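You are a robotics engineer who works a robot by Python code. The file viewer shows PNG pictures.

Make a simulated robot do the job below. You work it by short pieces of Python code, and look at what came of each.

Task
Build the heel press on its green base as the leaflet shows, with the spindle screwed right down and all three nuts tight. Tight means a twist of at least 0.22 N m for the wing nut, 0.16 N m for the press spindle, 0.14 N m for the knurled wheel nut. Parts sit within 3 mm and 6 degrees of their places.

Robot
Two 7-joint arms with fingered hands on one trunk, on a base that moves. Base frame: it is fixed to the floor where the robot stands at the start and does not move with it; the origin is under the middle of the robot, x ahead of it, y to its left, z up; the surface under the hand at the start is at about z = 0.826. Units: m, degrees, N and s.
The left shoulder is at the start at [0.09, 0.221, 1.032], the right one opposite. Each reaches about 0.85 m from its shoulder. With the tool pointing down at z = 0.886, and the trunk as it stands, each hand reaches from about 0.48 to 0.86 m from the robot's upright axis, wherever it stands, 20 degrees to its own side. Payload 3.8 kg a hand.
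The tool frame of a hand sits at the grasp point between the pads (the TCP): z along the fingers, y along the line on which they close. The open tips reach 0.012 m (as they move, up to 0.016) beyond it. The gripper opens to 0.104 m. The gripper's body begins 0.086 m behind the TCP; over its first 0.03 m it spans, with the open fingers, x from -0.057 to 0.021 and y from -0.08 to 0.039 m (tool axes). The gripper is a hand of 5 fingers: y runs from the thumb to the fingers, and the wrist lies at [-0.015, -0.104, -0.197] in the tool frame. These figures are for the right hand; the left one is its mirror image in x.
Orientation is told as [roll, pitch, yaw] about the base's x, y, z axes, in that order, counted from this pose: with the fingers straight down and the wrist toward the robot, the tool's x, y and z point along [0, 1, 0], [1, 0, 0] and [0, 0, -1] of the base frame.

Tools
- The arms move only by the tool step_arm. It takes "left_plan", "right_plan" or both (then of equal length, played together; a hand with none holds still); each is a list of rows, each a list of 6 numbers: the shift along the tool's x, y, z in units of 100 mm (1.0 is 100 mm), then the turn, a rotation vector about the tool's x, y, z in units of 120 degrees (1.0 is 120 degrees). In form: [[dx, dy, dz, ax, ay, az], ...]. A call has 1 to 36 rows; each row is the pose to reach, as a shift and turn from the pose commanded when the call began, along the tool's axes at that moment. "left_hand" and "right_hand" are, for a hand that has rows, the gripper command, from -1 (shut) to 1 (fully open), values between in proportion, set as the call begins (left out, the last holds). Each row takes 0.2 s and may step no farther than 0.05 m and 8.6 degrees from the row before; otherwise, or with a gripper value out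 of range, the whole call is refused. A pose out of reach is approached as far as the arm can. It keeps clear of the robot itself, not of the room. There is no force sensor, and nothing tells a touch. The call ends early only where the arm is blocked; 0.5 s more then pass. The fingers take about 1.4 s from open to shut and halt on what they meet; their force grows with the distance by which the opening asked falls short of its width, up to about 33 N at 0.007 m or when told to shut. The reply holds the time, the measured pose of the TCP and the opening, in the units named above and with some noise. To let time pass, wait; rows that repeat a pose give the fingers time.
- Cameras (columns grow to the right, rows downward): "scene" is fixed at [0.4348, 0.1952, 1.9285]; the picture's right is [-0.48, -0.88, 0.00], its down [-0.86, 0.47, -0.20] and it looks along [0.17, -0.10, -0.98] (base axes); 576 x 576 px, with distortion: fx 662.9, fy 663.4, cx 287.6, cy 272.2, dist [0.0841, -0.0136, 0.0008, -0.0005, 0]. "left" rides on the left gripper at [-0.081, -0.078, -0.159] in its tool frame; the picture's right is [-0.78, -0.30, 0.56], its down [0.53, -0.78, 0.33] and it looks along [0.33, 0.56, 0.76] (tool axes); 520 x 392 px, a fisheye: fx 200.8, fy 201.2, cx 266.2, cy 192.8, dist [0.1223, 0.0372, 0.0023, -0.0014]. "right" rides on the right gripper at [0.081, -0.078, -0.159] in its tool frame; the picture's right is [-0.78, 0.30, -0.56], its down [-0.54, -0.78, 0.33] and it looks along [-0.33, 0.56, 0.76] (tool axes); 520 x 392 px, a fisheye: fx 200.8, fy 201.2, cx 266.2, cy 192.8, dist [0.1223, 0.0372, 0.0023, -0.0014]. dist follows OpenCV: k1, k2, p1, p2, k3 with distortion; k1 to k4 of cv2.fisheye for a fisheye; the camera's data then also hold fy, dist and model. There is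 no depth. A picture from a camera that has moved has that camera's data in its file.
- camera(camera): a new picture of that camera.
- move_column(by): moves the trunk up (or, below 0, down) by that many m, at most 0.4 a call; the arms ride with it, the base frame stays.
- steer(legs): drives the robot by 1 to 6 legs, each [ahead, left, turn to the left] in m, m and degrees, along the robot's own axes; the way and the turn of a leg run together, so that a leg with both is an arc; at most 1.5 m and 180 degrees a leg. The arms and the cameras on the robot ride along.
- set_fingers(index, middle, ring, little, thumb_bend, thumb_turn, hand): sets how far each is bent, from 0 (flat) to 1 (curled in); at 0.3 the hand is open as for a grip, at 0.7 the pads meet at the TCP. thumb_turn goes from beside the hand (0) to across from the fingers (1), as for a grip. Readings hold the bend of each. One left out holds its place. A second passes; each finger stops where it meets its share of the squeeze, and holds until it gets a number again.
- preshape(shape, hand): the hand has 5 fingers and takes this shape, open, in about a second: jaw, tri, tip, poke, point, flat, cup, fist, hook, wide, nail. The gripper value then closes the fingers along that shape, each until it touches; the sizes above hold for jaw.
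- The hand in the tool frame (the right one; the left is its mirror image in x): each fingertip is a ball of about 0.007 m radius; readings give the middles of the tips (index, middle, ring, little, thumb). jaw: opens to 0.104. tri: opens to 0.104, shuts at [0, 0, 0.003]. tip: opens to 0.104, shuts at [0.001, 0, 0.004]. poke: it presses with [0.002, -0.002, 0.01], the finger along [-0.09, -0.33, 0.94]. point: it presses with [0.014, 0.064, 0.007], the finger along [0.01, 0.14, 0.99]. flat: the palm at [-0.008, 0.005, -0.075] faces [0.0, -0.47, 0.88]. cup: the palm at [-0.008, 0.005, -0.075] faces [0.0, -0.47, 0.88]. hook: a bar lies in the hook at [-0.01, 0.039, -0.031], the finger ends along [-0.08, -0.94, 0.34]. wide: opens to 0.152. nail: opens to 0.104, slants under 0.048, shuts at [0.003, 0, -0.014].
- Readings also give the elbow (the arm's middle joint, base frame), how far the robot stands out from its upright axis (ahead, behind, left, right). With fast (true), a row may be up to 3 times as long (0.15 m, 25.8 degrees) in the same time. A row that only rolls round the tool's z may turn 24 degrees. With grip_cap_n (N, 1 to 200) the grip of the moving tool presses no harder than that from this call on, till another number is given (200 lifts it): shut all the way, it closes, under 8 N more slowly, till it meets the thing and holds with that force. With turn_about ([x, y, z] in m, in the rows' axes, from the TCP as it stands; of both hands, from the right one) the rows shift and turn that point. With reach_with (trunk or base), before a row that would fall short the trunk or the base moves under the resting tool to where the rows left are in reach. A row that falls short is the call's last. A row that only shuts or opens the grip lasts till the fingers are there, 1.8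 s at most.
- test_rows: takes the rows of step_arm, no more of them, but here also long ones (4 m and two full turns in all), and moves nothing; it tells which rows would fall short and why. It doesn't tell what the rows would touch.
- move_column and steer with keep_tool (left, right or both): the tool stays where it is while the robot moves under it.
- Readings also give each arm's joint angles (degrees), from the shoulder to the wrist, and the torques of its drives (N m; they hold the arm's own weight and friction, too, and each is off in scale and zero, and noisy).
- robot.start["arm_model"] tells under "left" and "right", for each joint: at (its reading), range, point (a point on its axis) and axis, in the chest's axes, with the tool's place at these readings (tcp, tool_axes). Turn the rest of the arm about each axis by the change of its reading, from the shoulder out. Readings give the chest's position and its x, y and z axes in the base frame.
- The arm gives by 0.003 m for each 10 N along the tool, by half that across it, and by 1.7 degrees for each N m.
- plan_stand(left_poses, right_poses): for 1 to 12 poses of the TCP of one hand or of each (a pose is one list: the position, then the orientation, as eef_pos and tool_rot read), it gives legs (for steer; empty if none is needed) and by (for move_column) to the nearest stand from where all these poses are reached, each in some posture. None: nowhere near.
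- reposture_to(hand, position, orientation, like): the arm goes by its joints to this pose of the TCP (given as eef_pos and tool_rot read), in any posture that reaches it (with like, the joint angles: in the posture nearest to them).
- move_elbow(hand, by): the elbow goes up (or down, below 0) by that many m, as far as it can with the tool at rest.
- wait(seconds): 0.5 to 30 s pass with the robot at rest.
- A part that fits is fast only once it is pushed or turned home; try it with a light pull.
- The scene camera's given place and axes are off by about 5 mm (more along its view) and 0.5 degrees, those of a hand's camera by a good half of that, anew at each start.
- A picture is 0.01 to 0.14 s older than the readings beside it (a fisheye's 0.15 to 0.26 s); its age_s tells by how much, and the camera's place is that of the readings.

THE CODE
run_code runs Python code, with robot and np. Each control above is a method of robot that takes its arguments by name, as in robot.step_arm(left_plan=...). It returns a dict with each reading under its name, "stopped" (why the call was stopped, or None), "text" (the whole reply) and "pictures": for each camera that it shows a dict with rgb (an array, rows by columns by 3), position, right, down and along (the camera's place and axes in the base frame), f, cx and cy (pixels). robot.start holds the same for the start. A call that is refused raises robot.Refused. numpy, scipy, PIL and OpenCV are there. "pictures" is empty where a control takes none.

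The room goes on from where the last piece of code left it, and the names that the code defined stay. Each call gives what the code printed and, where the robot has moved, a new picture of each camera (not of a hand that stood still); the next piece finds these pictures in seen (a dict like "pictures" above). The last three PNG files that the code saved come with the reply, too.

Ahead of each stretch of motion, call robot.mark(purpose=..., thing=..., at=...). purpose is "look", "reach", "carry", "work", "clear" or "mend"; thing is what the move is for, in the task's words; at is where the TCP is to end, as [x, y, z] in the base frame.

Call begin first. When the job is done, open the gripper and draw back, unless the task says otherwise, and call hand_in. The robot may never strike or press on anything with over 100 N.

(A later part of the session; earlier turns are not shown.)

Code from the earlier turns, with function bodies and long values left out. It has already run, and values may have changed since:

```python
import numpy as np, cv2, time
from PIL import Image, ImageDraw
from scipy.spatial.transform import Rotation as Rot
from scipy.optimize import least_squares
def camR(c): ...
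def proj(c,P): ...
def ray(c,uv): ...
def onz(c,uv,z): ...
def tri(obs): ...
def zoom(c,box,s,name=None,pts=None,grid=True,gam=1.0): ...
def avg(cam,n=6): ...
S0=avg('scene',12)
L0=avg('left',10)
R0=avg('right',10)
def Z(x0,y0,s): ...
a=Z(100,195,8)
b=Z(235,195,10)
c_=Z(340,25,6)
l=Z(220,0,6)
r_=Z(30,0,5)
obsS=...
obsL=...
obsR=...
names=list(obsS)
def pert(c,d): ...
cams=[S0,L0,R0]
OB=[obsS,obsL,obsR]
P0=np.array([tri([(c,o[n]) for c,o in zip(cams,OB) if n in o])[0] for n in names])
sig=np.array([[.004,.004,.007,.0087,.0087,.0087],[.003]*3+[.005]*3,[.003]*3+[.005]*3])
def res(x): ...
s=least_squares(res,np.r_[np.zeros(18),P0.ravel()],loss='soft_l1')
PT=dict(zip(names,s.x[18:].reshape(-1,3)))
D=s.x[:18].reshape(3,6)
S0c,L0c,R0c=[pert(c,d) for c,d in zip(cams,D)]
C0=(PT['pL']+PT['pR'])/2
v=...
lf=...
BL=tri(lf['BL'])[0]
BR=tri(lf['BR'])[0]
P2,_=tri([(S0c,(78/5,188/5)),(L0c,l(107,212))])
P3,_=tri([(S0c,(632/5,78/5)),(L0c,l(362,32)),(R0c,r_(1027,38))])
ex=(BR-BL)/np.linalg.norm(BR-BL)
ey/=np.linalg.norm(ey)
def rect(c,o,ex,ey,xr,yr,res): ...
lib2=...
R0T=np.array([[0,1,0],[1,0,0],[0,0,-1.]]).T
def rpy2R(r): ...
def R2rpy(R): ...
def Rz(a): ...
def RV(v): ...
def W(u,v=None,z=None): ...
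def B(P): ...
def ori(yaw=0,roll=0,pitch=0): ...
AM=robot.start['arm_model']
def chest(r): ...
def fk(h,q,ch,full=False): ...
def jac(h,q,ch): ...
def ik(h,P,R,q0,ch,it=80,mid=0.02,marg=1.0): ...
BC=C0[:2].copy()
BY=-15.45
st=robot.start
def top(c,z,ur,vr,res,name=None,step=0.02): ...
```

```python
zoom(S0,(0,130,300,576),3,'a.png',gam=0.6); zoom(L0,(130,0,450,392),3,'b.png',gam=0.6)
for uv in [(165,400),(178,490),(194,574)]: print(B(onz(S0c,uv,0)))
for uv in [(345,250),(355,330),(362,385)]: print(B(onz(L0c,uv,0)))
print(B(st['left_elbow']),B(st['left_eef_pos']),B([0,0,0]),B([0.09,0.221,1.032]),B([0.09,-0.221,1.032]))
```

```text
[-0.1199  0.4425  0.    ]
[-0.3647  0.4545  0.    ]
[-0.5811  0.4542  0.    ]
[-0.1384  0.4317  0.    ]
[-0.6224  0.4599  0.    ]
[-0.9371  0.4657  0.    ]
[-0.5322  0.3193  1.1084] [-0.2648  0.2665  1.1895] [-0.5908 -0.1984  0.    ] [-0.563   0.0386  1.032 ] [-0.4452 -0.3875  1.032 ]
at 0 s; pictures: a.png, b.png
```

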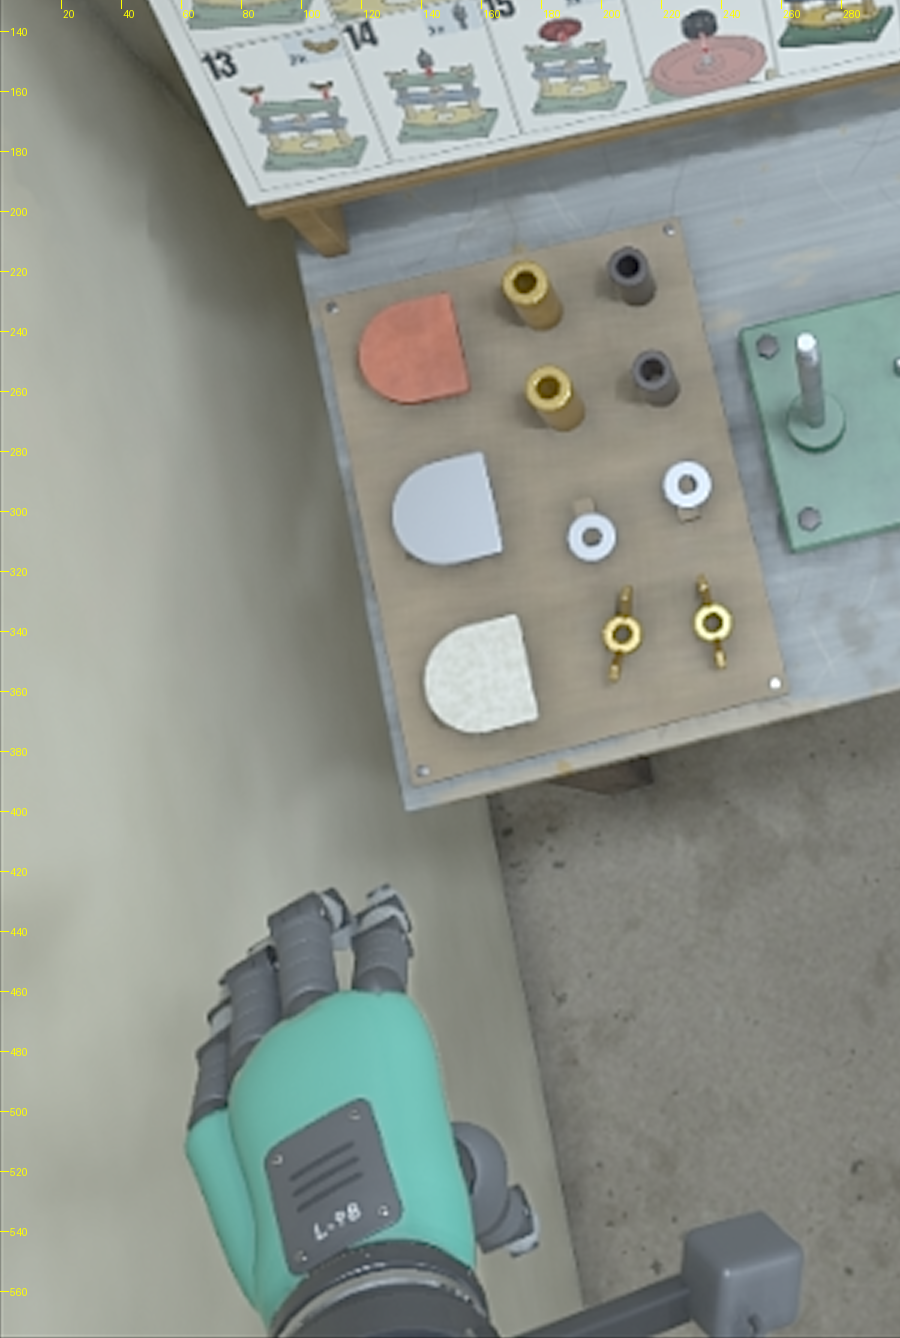

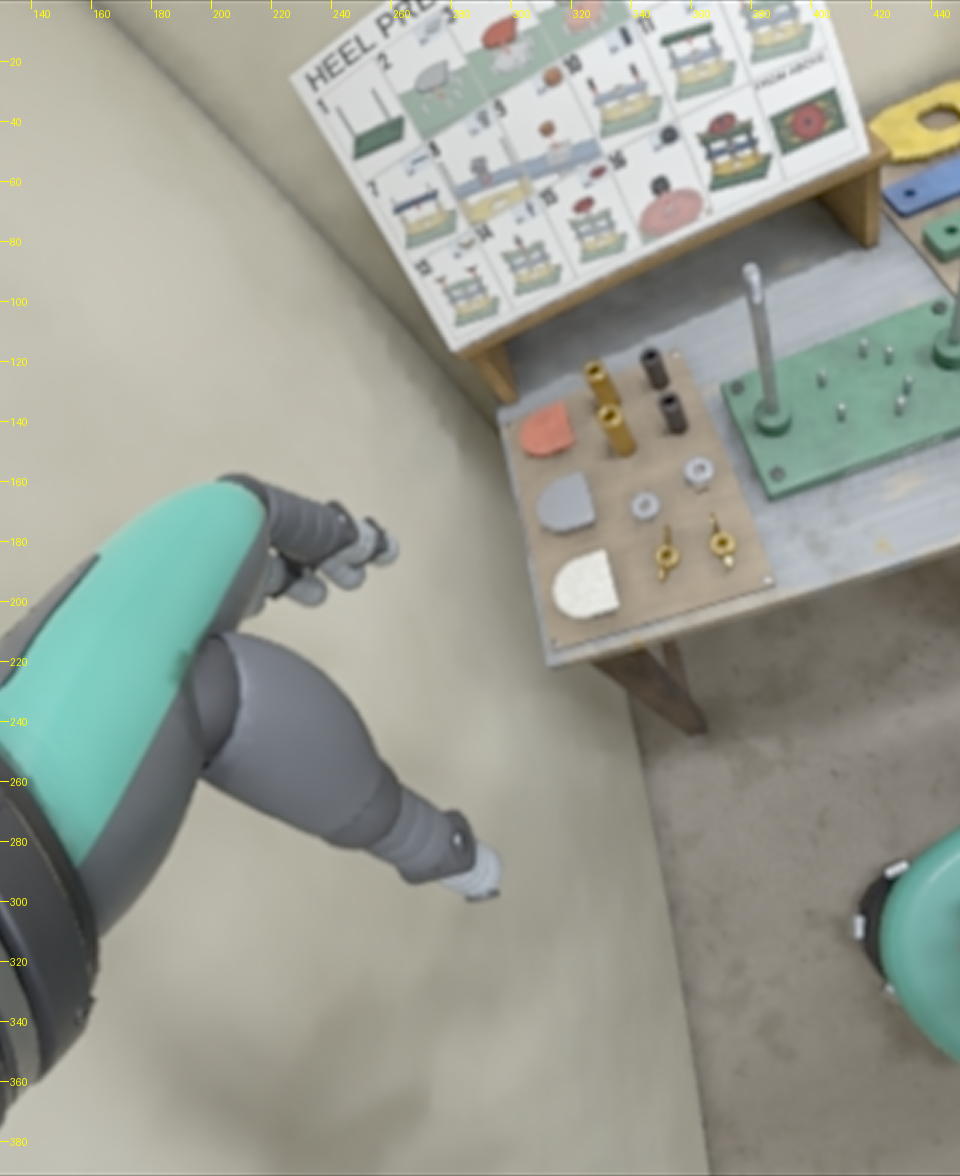

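```python
ch=chest(st)
def tryik(h,p,R,ch=ch,q0=None):
    q0=st[h+'_joint angles'] if q0 is None else q0
    q,ep,er=ik(h,W(p),R,q0,ch)
    el=fk(h,q,ch,True)[2][3]
    return 'q %s ep %.4f er %.1f elbow %s'%(np.round(q),ep,er,np.round(B(el),2))
KL=[('grey',(0,.293,.827),ori()),('red',(.095,.293,.827),ori()),('white',(-.092,.293,.827),ori()),('ctr',(0,0,.84),ori()),('brass1',(.105,.217,.86),ori()),('Ltop',(0,.08,1.08),ori()),('Rtop',(0,-.08,1.08),ori()),
 ('Ltop r-40',(0,.08,1.08),ori(0,-40)),('Rtop r-40',(0,-.08,1.08),ori(0,-40)),('brass1 r-40',(.105,.217,.86),ori(0,-40))]
for n,p,R in KL: print('L',n,tryik('left',p,R))
KR=[('yellow',(.29,-.237,.827),ori()),('blue',(.2,-.231,.825),ori()),('orange',(-.094,-.292,.822),ori()),('ctr top',(0,0,1.05),ori()),('ctr',(0,0,.855),ori()),('ctr top2',(0,0,1.11),ori())]
for n,p,R in KR: print('R',n,tryik('right',p,R))
print(robot.plan_stand(left_poses=[list(W(p))+list(R2rpy(R)) for n,p,R in KL[:7]],right_poses=[list(W(p))+list(R2rpy(R)) for n,p,R in KR])['text'])
print(robot.plan_stand(left_poses=[list(W(p))+list(R2rpy(R)) for n,p,R in KL[:4]])['text'])
```

```text
L grey q [ 90.  53. -67.  74.  75. -61.   4.] ep 0.0000 er 0.0 elbow [-0.43  0.3   0.99]
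L red q [ 98.  25. -61.  30.  74. -60. -15.] ep 0.0000 er 0.0 elbow [-0.32  0.21  1.01]
L white q [ 87.  72. -68.  98.  78. -58.  11.] ep 0.0000 er 0.0 elbow [-0.52  0.33  1.  ]
L ctr q [ 99.  32. -80.  96.  56. -72.  51.] ep 0.0000 er 0.0 elbow [-0.35  0.24  1.  ]
L brass1 q [ 99.  26. -66.  46.  70. -63.   1.] ep 0.0000 er 0.0 elbow [-0.32  0.21  1.01]
L Ltop q [125.  32. -75.  77.  81. -86.  30.] ep 0.0000 er 0.0 elbow [-0.36  0.23  1.12]
L Rtop q [129.  14. -79.  75.  80. -86.  46.] ep 0.0000 er 0.0 elbow [-0.32  0.15  1.15]
L Ltop r-40 q [105.  40. -53.  76.  98. -75.  34.] ep 0.0000 er 0.0 elbow [-0.38  0.27  1.04]
L Rtop r-40 q [108.  28. -60.  86.  88. -69.  56.] ep 0.0000 er 0.0 elbow [-0.33  0.22  1.05]
L brass1 r-40 q [100.  17. -47.  10.  98. -69. -20.] ep 0.0135 er 2.4 elbow [-0.3   0.18  1.02]
R yellow q [ 106.   13.  -93.   19. -103.   52. -153.] ep 0.0155 er 2.2 elbow [-0.15 -0.35  1.03]
R blue q [ 110.   35.  -99.   64. -113.   61. -127.] ep 0.0000 er 0.0 elbow [-0.16 -0.45  1.04]
R orange q [  99.   76.  -85.  142. -130.   85.  -97.] ep 0.0000 er 0.0 elbow [-0.28 -0.63  1.02]
R ctr top q [ 137.    7.  -96.   68.  -97.   90. -106.] ep 0.0000 er 0.0 elbow [-0.2  -0.32  1.18]
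R ctr q [ 121.   11. -104.   83. -112.   80.  -89.] ep 0.0000 er 0.0 elbow [-0.16 -0.34  1.1 ]
R ctr top2 q [ 141.    2.  -94.   57.  -94.   94. -113.] ep 0.0000 er 0.0 elbow [-0.22 -0.3   1.2 ]
legs: [[0.225, 0.075, 0.0]]
by: 0.2
legs: [[0.15, 0.0, 0.0]]
by: 0.0
at 0 s; pictures: scene
```

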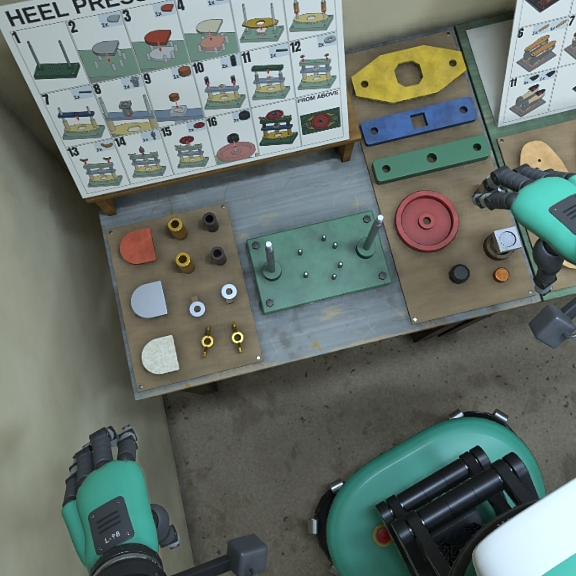

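```python
lib3=r'''
def rel(P0,R0,P,R):
    return list(np.r_[R0.T@(P-P0)*10,Rot.from_matrix(R0.T@R).as_rotvec()/np.radians(120)])
def test(h,wps,show=True):
    P0,R0=CMD[h]; rows=[rel(P0,R0,W(p),R) for p,R in wps]
    r=robot.test_rows(**{h+'_plan':rows})
    if show: print(r['text'])
    return r
'''
exec(lib3)
CMD={h:(np.array(st[h+'_eef_pos']),rpy2R([0,0,0])) for h in['left','right']}
for n,p,R in KL:
    print(n,end=': '); test('left',[((p[0],p[1],max(p[2],1.0)),R),(p,R)])
for n,p,R in KR:
    print(n,end=': '); test('right',[((p[0],p[1],max(p[2],1.0)),R),(p,R)])
for uv in [(458,412),(500,412),(318,525),(335,487)]: print(onz(S0c,uv,0.12),B(onz(S0c,uv,0.12)))
print(tri([(S0c,(457,413)),(R0c,r_(570,1587))]),tri([(S0c,(501,414)),(R0c,(152,335))]), tri([(S0c,(313,527)),(R0c,r_(112,1430)),(L0c,(416.3,308.8))]))
```

```text
grey: every row is in reach
left fingertips at the last pose, as now bent (base frame): [[0.754, 0.295, 0.824], [0.759, 0.311, 0.823], [0.765, 0.327, 0.827], [0.766, 0.342, 0.846], [0.642, 0.332, 0.825]]
red: left hand would fall short: row 1, 2 (row 1: the arm is stretched; short by 0.017 m and 1.0 degrees; another posture of the arm reaches the last pose; with reach_with the robot looks for a place from which the rows are in reach)
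left fingertips at the last pose, as now bent (base frame): [[0.845, 0.27, 0.824], [0.851, 0.286, 0.823], [0.856, 0.302, 0.827], [0.857, 0.317, 0.846], [0.734, 0.307, 0.825]]
white: every row is in reach
left fingertips at the last pose, as now bent (base frame): [[0.665, 0.319, 0.824], [0.67, 0.335, 0.823], [0.676, 0.352, 0.827], [0.677, 0.367, 0.846], [0.554, 0.356, 0.825]]
ctr: every row is in reach
left fingertips at the last pose, as now bent (base frame): [[0.676, 0.012, 0.837], [0.681, 0.029, 0.836], [0.687, 0.045, 0.84], [0.688, 0.06, 0.859], [0.564, 0.049, 0.838]]
brass1: every row is in reach
left fingertips at the last pose, as now bent (base frame): [[0.835, 0.194, 0.857], [0.84, 0.21, 0.856], [0.846, 0.226, 0.86], [0.847, 0.241, 0.879], [0.723, 0.231, 0.858]]
Ltop: every row is in reach
left fingertips at the last pose, as now bent (base frame): [[0.697, 0.09, 1.077], [0.702, 0.106, 1.076], [0.708, 0.122, 1.08], [0.709, 0.137, 1.099], [0.586, 0.127, 1.078]]
Rtop: every row is in reach
left fingertips at the last pose, as now bent (base frame): [[0.654, -0.065, 1.077], [0.66, -0.049, 1.076], [0.665, -0.032, 1.08], [0.666, -0.017, 1.099], [0.543, -0.028, 1.078]]
Ltop r-40: every row is in reach
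left fingertips at the last pose, as now bent (base frame): [[0.697, 0.089, 1.082], [0.701, 0.101, 1.07], [0.706, 0.116, 1.062], [0.709, 0.139, 1.067], [0.585, 0.125, 1.079]]
Rtop r-40: every row is in reach
left fingertips at the last pose, as now bent (base frame): [[0.654, -0.065, 1.082], [0.658, -0.054, 1.07], [0.663, -0.039, 1.062], [0.667, -0.015, 1.067], [0.543, -0.029, 1.079]]
brass1 r-40: left hand would fall short: row 1, 2 (row 1: the arm is stretched; short by 0.041 m and 4.0 degrees; the last pose is in reach with the trunk moved by -0.05 m; with reach_with the robot looks for a place from which the rows are in reach)
left fingertips at the last pose, as now bent (base frame): [[0.834, 0.193, 0.862], [0.839, 0.205, 0.85], [0.844, 0.22, 0.842], [0.847, 0.243, 0.847], [0.723, 0.229, 0.859]]
yellow: right hand would fall short: row 1, 2 (row 1: the arm is stretched; short by 0.064 m and 3.0 degrees; the last pose is in reach with the trunk moved by -0.05 m; with reach_with the robot looks for a place from which the rows are in reach)
right fingertips at the last pose, as now bent (base frame): [[0.897, -0.282, 0.824], [0.893, -0.298, 0.823], [0.889, -0.315, 0.827], [0.883, -0.329, 0.846], [0.782, -0.256, 0.825]]
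blue: every row is in reach
right fingertips at the last pose, as now bent (base frame): [[0.812, -0.252, 0.822], [0.808, -0.269, 0.821], [0.804, -0.285, 0.825], [0.798, -0.299, 0.844], [0.697, -0.227, 0.823]]
orange: every row is in reach
right fingertips at the last pose, as now bent (base frame): [[0.512, -0.233, 0.82], [0.509, -0.249, 0.819], [0.504, -0.266, 0.823], [0.498, -0.279, 0.842], [0.398, -0.207, 0.821]]
ctr top: every row is in reach
right fingertips at the last pose, as now bent (base frame): [[0.681, 0.024, 1.047], [0.677, 0.007, 1.046], [0.672, -0.009, 1.05], [0.667, -0.023, 1.069], [0.566, 0.049, 1.048]]
ctr: every row is in reach
right fingertips at the last pose, as now bent (base frame): [[0.68, 0.024, 0.852], [0.677, 0.007, 0.851], [0.672, -0.009, 0.855], [0.666, -0.023, 0.874], [0.566, 0.049, 0.853]]
ctr top2: every row is in reach
right fingertips at the last pose, as now bent (base frame): [[0.681, 0.024, 1.107], [0.677, 0.007, 1.106], [0.672, -0.009, 1.11], [0.667, -0.023, 1.129], [0.566, 0.049, 1.108]]
[ 0.2092 -0.1882  0.12  ] [-0.339  -0.3241  0.12  ]
[ 0.157 -0.284  0.12 ] [-0.3639 -0.4304  0.12  ]
[0.1455 0.2729 0.12  ] [-0.5233  0.1034  0.12  ]
[0.2032 0.1894 0.12  ] [-0.4455  0.0382  0.12  ]
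(array([ 0.2181, -0.1651,  0.217 ]), [array([0.85, 0.7 ]), array([ 0.07, -0.56])]) (array([ 0.2014, -0.1988,  0.441 ]), [array([0.3 , 0.14]), array([-0.03, -0.17])]) (array([0.1504, 0.2813, 0.1411]), [array([ 1.48, -0.61]), array([-0.12, -0.2 ]), array([-0.59,  0.25])])
at 0 s; pictures: scene
```

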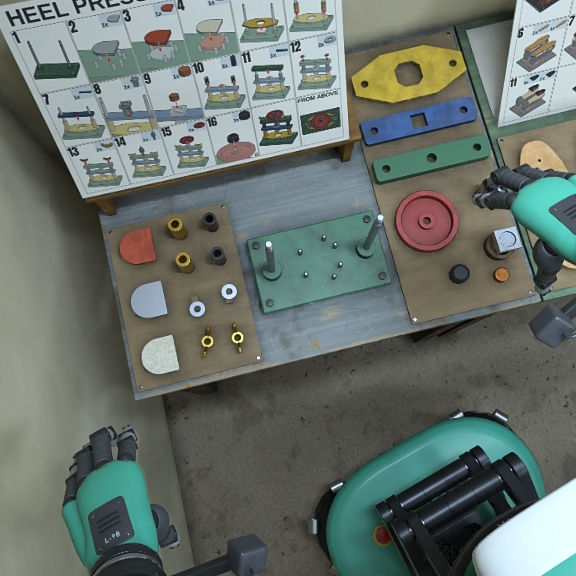

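```python
def chest_at(du,dv,turn,dz=0,pitch=16.4,x=0.0535):
    base=W(B([0,0,0])+np.array([du,dv,0])); R=Rz(turn)
    return base+R@np.array([x,0,1.0424+dz]), R@Rot.from_euler('y',pitch,degrees=True).as_matrix()
def yawrange(h,p,ch,step=10):
    q0,ep,er=ik(h,W(p),ori(),st[h+'_joint angles'],ch); out=[]
    for sg in(-1,1):
        q=q0; y=0
        while abs(y)<200:
            q2,ep,er=ik(h,W(p),ori(y+sg*step),q,ch,it=30)
            if ep>0.001 or er>0.5 or np.abs(q2-q).max()>35: break
            q=q2; y+=sg*step
        out.append(y)
    return out
for du,dv,turn in [(0.09,0,0),(0.09,0,-8),(0.11,0,-15),(0.11,0.05,-15)]:
    c2=chest_at(du,dv,turn); print('---',du,dv,turn)
    for n,p,R in [KL[1],KL[2],KL[3],KL[8],KL[9],('wing',(-.09,.16,.825),ori())]: print('L',n,tryik('left',p,R,c2))
    for n,p,R in [KR[0],KR[2],KR[3]]: print('R',n,tryik('right',p,R,c2))
    c3=chest_at(du,dv,turn,0.12,0,0.0)
    print('up: orange',tryik('right',KR[2][1],ori(),c3))
    print('yaw L',yawrange('left',(0,.08,1.01),c3),yawrange('left',(0,-.08,1.01),c3),'R',yawrange('right',(0,-.08,1.01),c3),yawrange('right',(0,0,1.03),c3))
```

```text
--- 0.09 0 0
L red q [ 91.  52. -66.  73.  75. -61.   3.] ep 0.0000 er 0.0 elbow [-0.34  0.3   0.99]
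L white q [ 85.  91. -70. 115.  83. -52.  11.] ep 0.0000 er 0.0 elbow [-0.53  0.33  1.03]
L ctr q [100.  45. -82. 119.  56. -76.  61.] ep 0.0000 er 0.0 elbow [-0.3   0.28  1.01]
L Rtop r-40 q [108.  42. -59. 108.  90. -69.  67.] ep 0.0000 er 0.0 elbow [-0.29  0.27  1.05]
L brass1 r-40 q [ 80.  42. -43.  59.  99. -69.  -0.] ep 0.0000 er 0.0 elbow [-0.31  0.27  0.95]
L wing q [ 85.  82. -70. 132.  65. -61.  39.] ep 0.0000 er 0.0 elbow [-0.48  0.33  1.02]
R yellow q [ 110.   35.  -98.   65. -113.   61. -127.] ep 0.0000 er 0.0 elbow [-0.07 -0.46  1.04]
R orange q [  98.   66.  -81.  143. -118.  100.  -91.] ep 0.0376 er 11.7 elbow [-0.15 -0.59  1.02]
R ctr top q [143.   9. -94.  85. -92.  95. -92.] ep 0.0000 er 0.0 elbow [-0.12 -0.34  1.2 ]
up: orange q [  65.   70.  -97.  140. -158.   80.  -82.] ep 0.0000 er 0.0 elbow [-0.22 -0.62  1.1 ]
yaw L [-130, 150] [-140, 130] R [-110, 60] [-70, 70]
--- 0.09 0 -8
L red q [ 88.  67. -66.  81.  79. -58.   6.] ep 0.0000 er 0.0 elbow [-0.34  0.31  1.  ]
L white q [ 87. 106. -75. 119.  88. -47.   8.] ep 0.0000 er 0.0 elbow [-0.52  0.31  1.06]
L ctr q [ 97.  58. -79. 126.  55. -77.  63.] ep 0.0000 er 0.0 elbow [-0.29  0.29  1.01]
L Rtop r-40 q [107.  55. -57. 115.  92. -69.  70.] ep 0.0000 er 0.0 elbow [-0.28  0.28  1.05]
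L brass1 r-40 q [ 72.  58. -40.  69. 106. -66.   2.] ep 0.0000 er 0.0 elbow [-0.32  0.29  0.95]
L wing q [ 84.  99. -70. 137.  68. -55.  40.] ep 0.0000 er 0.0 elbow [-0.49  0.32  1.05]
R yellow q [ 110.   18.  -99.   50. -109.   58. -133.] ep 0.0000 er 0.0 elbow [-0.09 -0.43  1.04]
R orange q [ 109.   58.  -93.  143. -121.   94.  -88.] ep 0.0226 er 6.8 elbow [-0.17 -0.61  1.04]
R ctr top q [142.  -2. -92.  76. -92.  92. -96.] ep 0.0000 er 0.0 elbow [-0.15 -0.34  1.2 ]
up: orange q [  74.   58. -104.  135. -154.   78.  -84.] ep 0.0000 er 0.0 elbow [-0.24 -0.62  1.11]
yaw L [-180, 150] [-170, 140] R [-90, 60] [-40, 60]
--- 0.11 0 -15
L red q [ 85.  85. -69.  91.  84. -54.   7.] ep 0.0000 er 0.0 elbow [-0.34  0.31  1.02]
L white q [ 94. 123. -84. 124.  93. -46.   1.] ep 0.0000 er 0.0 elbow [-0.52  0.28  1.06]
L ctr q [ 93.  72. -75. 136.  56. -78.  66.] ep 0.0000 er 0.0 elbow [-0.28  0.29  1.01]
L Rtop r-40 q [107.  69. -54. 124.  96. -70.  73.] ep 0.0000 er 0.0 elbow [-0.27  0.29  1.05]
L brass1 r-40 q [ 68.  80. -51.  80. 125. -55.  -3.] ep 0.0000 er 0.0 elbow [-0.33  0.31  1.  ]
L wing q [ 85. 118. -75. 143.  73. -48.  35.] ep 0.0032 er 1.0 elbow [-0.49  0.29  1.08]
R yellow q [ 109.    7.  -99.   44. -107.   58. -135.] ep 0.0000 er 0.0 elbow [-0.09 -0.42  1.04]
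R orange q [ 115.   48.  -99.  143. -121.   90.  -83.] ep 0.0171 er 5.1 elbow [-0.17 -0.61  1.06]
R ctr top q [143. -10. -89.  71. -91.  91. -98.] ep 0.0000 er 0.0 elbow [-0.16 -0.34  1.2 ]
up: orange q [  79.   49. -109.  133. -153.   78.  -82.] ep 0.0000 er 0.0 elbow [-0.23 -0.62  1.11]
yaw L [-200, 140] [-200, 130] R [-70, 60] [-20, 60]
--- 0.11 0.05 -15
L red q [ 86.  84. -69.  99.  77. -55.  18.] ep 0.0000 er 0.0 elbow [-0.33  0.36  1.02]
L white q [ 91. 123. -81. 133.  85. -45.  14.] ep 0.0000 er 0.0 elbow [-0.52  0.33  1.07]
L ctr q [ 99.  62. -82. 135.  54. -83.  74.] ep 0.0000 er 0.0 elbow [-0.23  0.32  1.02]
L Rtop r-40 q [110.  60. -57. 124.  89. -71.  82.] ep 0.0000 er 0.0 elbow [-0.23  0.32  1.06]
L brass1 r-40 q [ 72.  82. -57.  89. 122. -49.   5.] ep 0.0000 er 0.0 elbow [-0.33  0.36  1.01]
L wing q [ 73. 109. -61. 143.  74. -53.  43.] ep 0.0160 er 4.9 elbow [-0.45  0.36  1.08]
R yellow q [ 110.   16.  -99.   51. -107.   57. -136.] ep 0.0000 er 0.0 elbow [-0.1  -0.42  1.04]
R orange q [ 101.   61.  -85.  143. -120.   91.  -99.] ep 0.0270 er 8.2 elbow [-0.22 -0.61  1.02]
R ctr top q [142.   0. -89.  84. -91.  91. -96.] ep 0.0000 er 0.0 elbow [-0.15 -0.34  1.2 ]
up: orange q [  67.   62.  -98.  136. -156.   74.  -93.] ep 0.0000 er 0.0 elbow [-0.29 -0.61  1.1 ]
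yaw L [-200, 140] [-200, 130] R [-100, 60] [-50, 60]
at 0 s; pictures: none, as the robot has not moved
```

```python
LOG=[]
def brief(r,hs=('left','right')):
    LOG.append({k:v for k,v in r.items() if k!='pictures'})
    global LAST; LAST=r
    print('t',r['t'],'stopped',r['stopped'])
    for h in hs:
        rp=np.array(r[h+'_tool_rot'])-[0,0,BY]
        print(h,B(r[h+'_eef_pos']),np.round(rp,2),'w',r[h+'_width'],'q',np.round(r[h+'_joint angles']),'el',np.round(B(r[h+'_elbow']),2))
robot.mark(purpose='reach',thing='grey heel plate',at=list(W(0,.29,.827)))
r=robot.steer(legs=[[0.072,-0.02,0]]); brief(r); print(r['robot x, y, heading'],r['chest position'])
r=robot.preshape(shape='tip',hand='left'); brief(r); print(r['text'])
```

```text
t 1.7 stopped None
left [-0.1889  0.2661  1.1891] [ 0.1   0.   15.45] w 0.1037 q [ 135.   69.  -58.   97.   90. -115.   27.] el [-0.46  0.32  1.11]
right [-0.0291 -0.1782  1.2069] [ 0.    0.   15.45] w 0.1036 q [ 139.   33.  -62.   92.  -94.  115. -123.] el [-0.13 -0.46  1.18]
[0.0764, -0.0206, 0.1] [0.1255, -0.0203, 1.0428]
t 2.6 stopped None
left [-0.1914  0.2658  1.1891] [ 0.1  -0.1  15.45] w 0.1016 q [ 135.   69.  -58.   97.   90. -115.   27.] el [-0.46  0.32  1.11]
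right [-0.03   -0.179   1.2068] [ 0.   -0.1  15.45] w 0.1036 q [ 139.   33.  -62.   92.  -94.  115. -123.] el [-0.13 -0.46  1.18]
t: 2.6
left_eef_pos: [0.5087, 0.341, 1.1891]
left_tool_rot: [0.1, -0.1, 0.0]
left_width: 0.1016
left_shape: tip
left_bend: [0.31, 0.9, 0.92, 0.92, 0.3, 0.97]
left_fingertips: [[0.0004, 0.0555, 0.0027], [0.0092, -0.0031, -0.0436], [0.0249, -0.0082, -0.0509], [0.0364, -0.0088, -0.0563], [0.0001, -0.0591, 0.0022]]
left_joint angles: [135.4, 68.9, -57.5, 96.8, 90.0, -115.2, 27.0]
left_joint torques: [6.58, -5.48, 4.6, -1.17, -0.35, 0.63, -0.08]
left_elbow: [0.2674, 0.4665, 1.108]
right_eef_pos: [0.5458, -0.1307, 1.2068]
right_tool_rot: [0.0, -0.1, 0.0]
right_width: 0.1036
right_shape: jaw
right_bend: [0.3, 0.3, 0.3, 0.3, 0.3, 0.97]
right_fingertips: [[0.0057, 0.0578, 0.0026], [-0.0107, 0.0591, 0.0044], [-0.0282, 0.0582, 0.0001], [-0.0437, 0.0578, -0.0196], [-0.0002, -0.0588, 0.0018]]
right_joint angles: [138.6, 33.0, -62.3, 91.7, -93.6, 115.2, -123.1]
right_joint torques: [13.25, -0.14, 4.6, -2.67, -0.54, -0.45, -0.08]
right_elbow: [0.376, -0.3748, 1.1801]
trunk travel left (down, up): [-0.125, 0.331]
robot x, y, heading: [0.076, -0.0205, 0.1]
stands out: [0.55, 0.365, 0.555, 0.436]
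chest position: [0.1237, -0.0197, 1.0428]
chest axes: [[0.9593, -0.0001, -0.2824], [0.0, 1.0, 0.0], [0.2824, 0.0, 0.9593]]
at 3 s; pictures: scene, right, left
```

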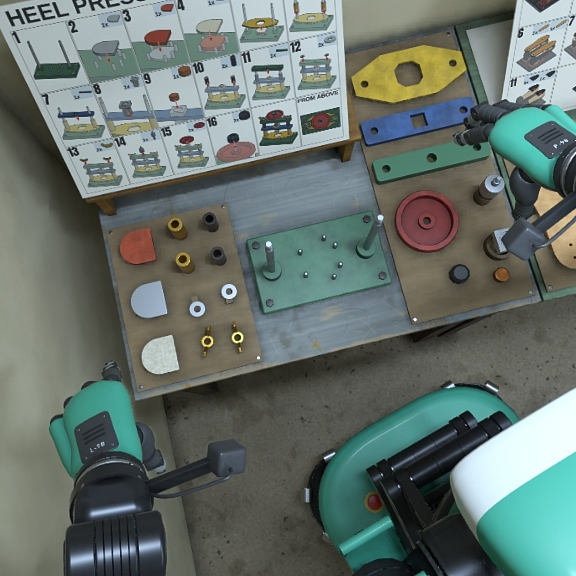

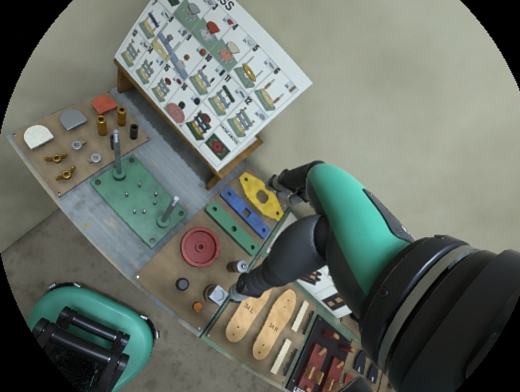

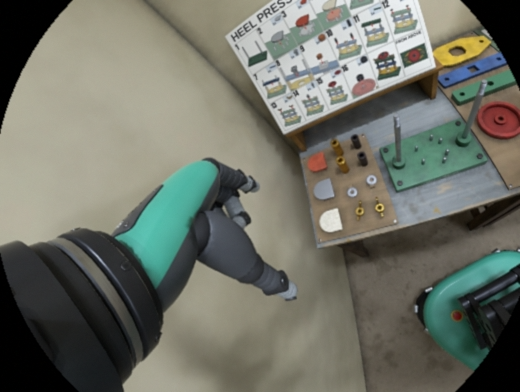

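```python
lib4=r'''
from scipy.spatial.transform import Slerp
def meas(h,r=None):
    r=LAST if r is None else r
    return np.array(r[h+'_eef_pos'],float),rpy2R(r[h+'_tool_rot'])
def gval(w): return float(np.clip(2*w/0.104-1,-1,1))
def dense(P0,R0,wps,blend=0.03):
    # wps: (p_bench,R,step[,blend]); returns dense poses and their cumulative cost in rows
    Ps=[P0]+[W(w[0]) for w in wps]; Rs=[R0]+[w[1] for w in wps]; sp=[w[2] if len(w)>2 else 0.045 for w in wps]
    n=len(wps); sl=Slerp(np.arange(n+1),Rot.from_matrix(Rs)); L=[np.linalg.norm(Ps[i+1]-Ps[i]) for i in range(n)]
    s=np.linspace(0,n,n*100+1); Ps=np.array(Ps)
    lin=lambda t:np.stack([np.interp(t,np.arange(n+1),Ps[:,k]) for k in range(3)],-1)
    P=lin(s)
    for i in range(1,n):
        bl=wps[i-1][3] if len(wps[i-1])>3 else blend
        if bl<=0 or L[i-1]<1e-6 or L[i]<1e-6: continue
        a=min(0.5,bl/L[i-1]); b=min(0.5,bl/L[i]); m=(s>i-a)&(s<i+b)
        t=np.where(s[m]<i,0.5*(s[m]-i+a)/a,0.5+0.5*(s[m]-i)/b)[:,None]
        P[m]=(1-t)**2*lin(i-a)+2*t*(1-t)*Ps[i]+t*t*lin(i+b)
    R=sl(s); ds=np.linalg.norm(np.diff(P,axis=0),axis=1); da=np.degrees((R[1:]*R[:-1].inv()).magnitude())
    v=np.array(sp)[np.minimum((s[:-1]+1e-9).astype(int),n-1)]
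    cost=np.maximum(np.maximum(ds/v,da/8.0),1e-9)
    # limit the change of pace (ease in and out)
    rate=np.maximum(ds/0.045,da/8.0)+1e-9; vel=rate/cost; acc=0.45
    vel[0]=min(vel[0],0.3); vel[-1]=min(vel[-1],0.15)
    for i in range(1,len(vel)): vel[i]=min(vel[i],np.sqrt(vel[i-1]**2+2*acc*rate[i]))
    for i in range(len(vel)-2,-1,-1): vel[i]=min(vel[i],np.sqrt(vel[i+1]**2+2*acc*rate[i]))
    T=np.r_[0,np.cumsum(rate/vel)]
    return s,P,sl,T
def sample(d,N):
    s,P,sl,T=d; t=np.arange(1,N+1)*T[-1]/N
    ss=np.clip(np.interp(t,T,s),0,s[-1]); PP=np.stack([np.interp(ss,s,P[:,k]) for k in range(3)],-1)
    return list(zip(PP,sl(ss).as_matrix()))
def play(poses,grips={},quiet=False,**kw):
    N=len(next(iter(poses.values()))); k=0; nch=int(np.ceil(N/36)); size=int(np.ceil(N/nch))
    while k<N:
        args=dict(kw)
        for h,ps in poses.items():
            args[h+'_plan']=[[float(x) for x in rel(*CMD[h],P,R)] for P,R in ps[k:k+size]]
            if k==0 and grips.get(h) is not None: args[h+'_hand']=grips[h]
        r=robot.step_arm(**args)
        for h,ps in poses.items(): CMD[h]=ps[k:k+size][-1]
        k+=size
        if r['stopped']: break
    global LAST
    if quiet: LAST=r; LOG.append({k:v for k,v in r.items() if k!='pictures'})
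    else:
        brief(r,list(poses))
        for h in poses:
            P,R=meas(h); print('  err mm',np.round(1000*(B(P)-B(CMD[h][0])),1),'deg',np.round(np.degrees(Rz(-BY)@Rot.from_matrix(R@CMD[h][1].T).as_rotvec()),2))
    if r['stopped']: print(r['text'][:600])
    return r
def go(left=None,right=None,lw=None,rw=None,hold=0,dry=False,**kw):
    ds={h:dense(*CMD[h],w) for h,w in(('left',left),('right',right)) if w}
    N=max(1,int(np.ceil(max(d[3][-1] for d in ds.values())-1e-6)))
    poses={h:sample(d,N) for h,d in ds.items()}
    for h in poses: poses[h]+=[poses[h][-1]]*hold
    if dry:
        idx=np.unique(np.linspace(0,N-1,min(N,36)).round().astype(int))
        print(N,'rows;',robot.test_rows(**{h+'_plan':[rel(*CMD[h],*ps[i]) for i in idx] for h,ps in poses.items()})['text'][:500]); return poses
    g={'left':None if lw is None else gval(lw),'right':None if rw is None else gval(rw)}
    return play(poses,g,**kw)
def grip(h,w,n=1,**kw): return play({h:[CMD[h]]*n},{h:gval(w)},**kw)
PICS={}
def snap(name,cams=('left','right','scene'),n=4):
    out={}
    for cam in cams:
        c=avg(cam,n); c['cam']=cam; c['name']=name
        if cam!='scene': c['tool']=meas(cam); c['tips']=np.array(LAST[cam+'_fingertips']); c['q']=LAST[cam+'_joint angles']
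        PICS[name,cam]=c; out[cam]=c
    return out
'''
open('lib4.py','w').write(lib3+lib4); exec(lib4)
for cam,c in zip(['scene','left','right'],[S0,L0,R0]):
    c['cam']=cam; c['name']='start'; PICS['start',cam]=c
    if cam!='scene': c['tool']=meas(cam,st); c['tips']=np.array(st[cam+'_fingertips'])
snap('stand',n=8)
CMD={h:(meas(h)[0],rpy2R([0,0,0])) for h in['left','right']}
wp=[((-0.03,.29,.96),ori()),((0.001,.290,.885),ori())]
go(left=wp,dry=True)
robot.mark(purpose='reach',thing='grey heel plate',at=list(W(0,.29,.827)))
r=go(left=wp,lw=0.08); print(r['left_fingertips'])
```

```text
10 rows; every row is in reach
left fingertips at the last pose, as now bent (base frame): [[0.755, 0.298, 0.882], [0.701, 0.323, 0.928], [0.7, 0.34, 0.936], [0.703, 0.351, 0.941], [0.644, 0.329, 0.883]]
t 5.1 stopped None
left [0.0028 0.2901 0.8862] [-0.1  -0.1   0.25] w 0.082 q [102.  68. -76.  93.  83. -64.  10.] el [-0.43  0.32  1.02]
  err mm [1.8 0.1 1.2] deg [-0.1  -0.1   0.25]
[[0.0001, 0.0465, 0.0041], [0.0092, -0.0036, -0.0476], [0.0253, -0.0065, -0.0545], [0.0368, -0.0079, -0.0616], [0.0006, -0.0482, 0.0028]]
at 5 s; pictures: scene, left
```

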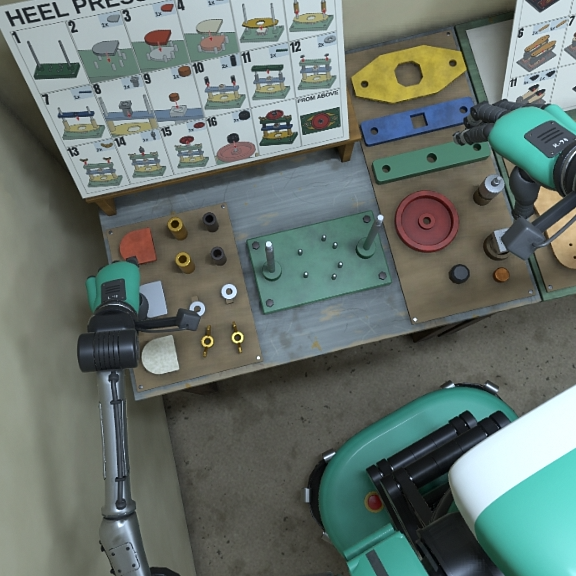

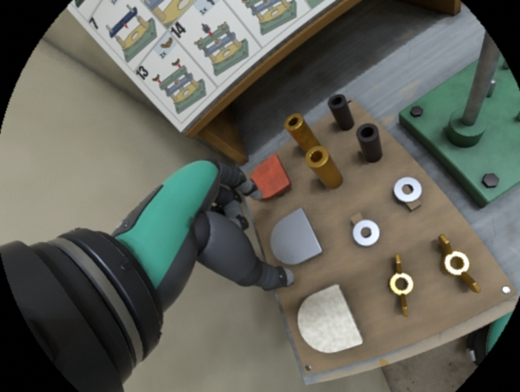

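```python
o=snap('hov_grey',('left',),6)
for (n,cam),c in PICS.items():
    if cam=='scene': continue
    P,R=c['tool']; print(n,cam,R.T@(c['position']-P),np.degrees(Rot.from_matrix(R.T@camR(c).T).as_rotvec()))
c=o['left']; P,R=c['tool']
pts=np.array([PT[n] for n in names]); tips=P+c['tips']@R.T
zoom(c,(230,70,520,392),5,'a.png',pts=proj(c,np.r_[pts,tips]))
```

```text
start left [-0.0817 -0.0787 -0.1588] [ -38.3641  -38.2785 -143.7736]
start right [ 0.0812 -0.0773 -0.1596] [-38.525   38.3399 143.5251]
stand left [-0.0795 -0.0768 -0.1591] [ -38.4368  -38.39   -143.7493]
stand right [ 0.0829 -0.0771 -0.1602] [-38.5947  38.2838 143.5496]
hov_grey left [-0.0811 -0.0782 -0.1582] [ -38.6278  -38.3288 -143.627 ]
at 5 s; pictures: a.png
```

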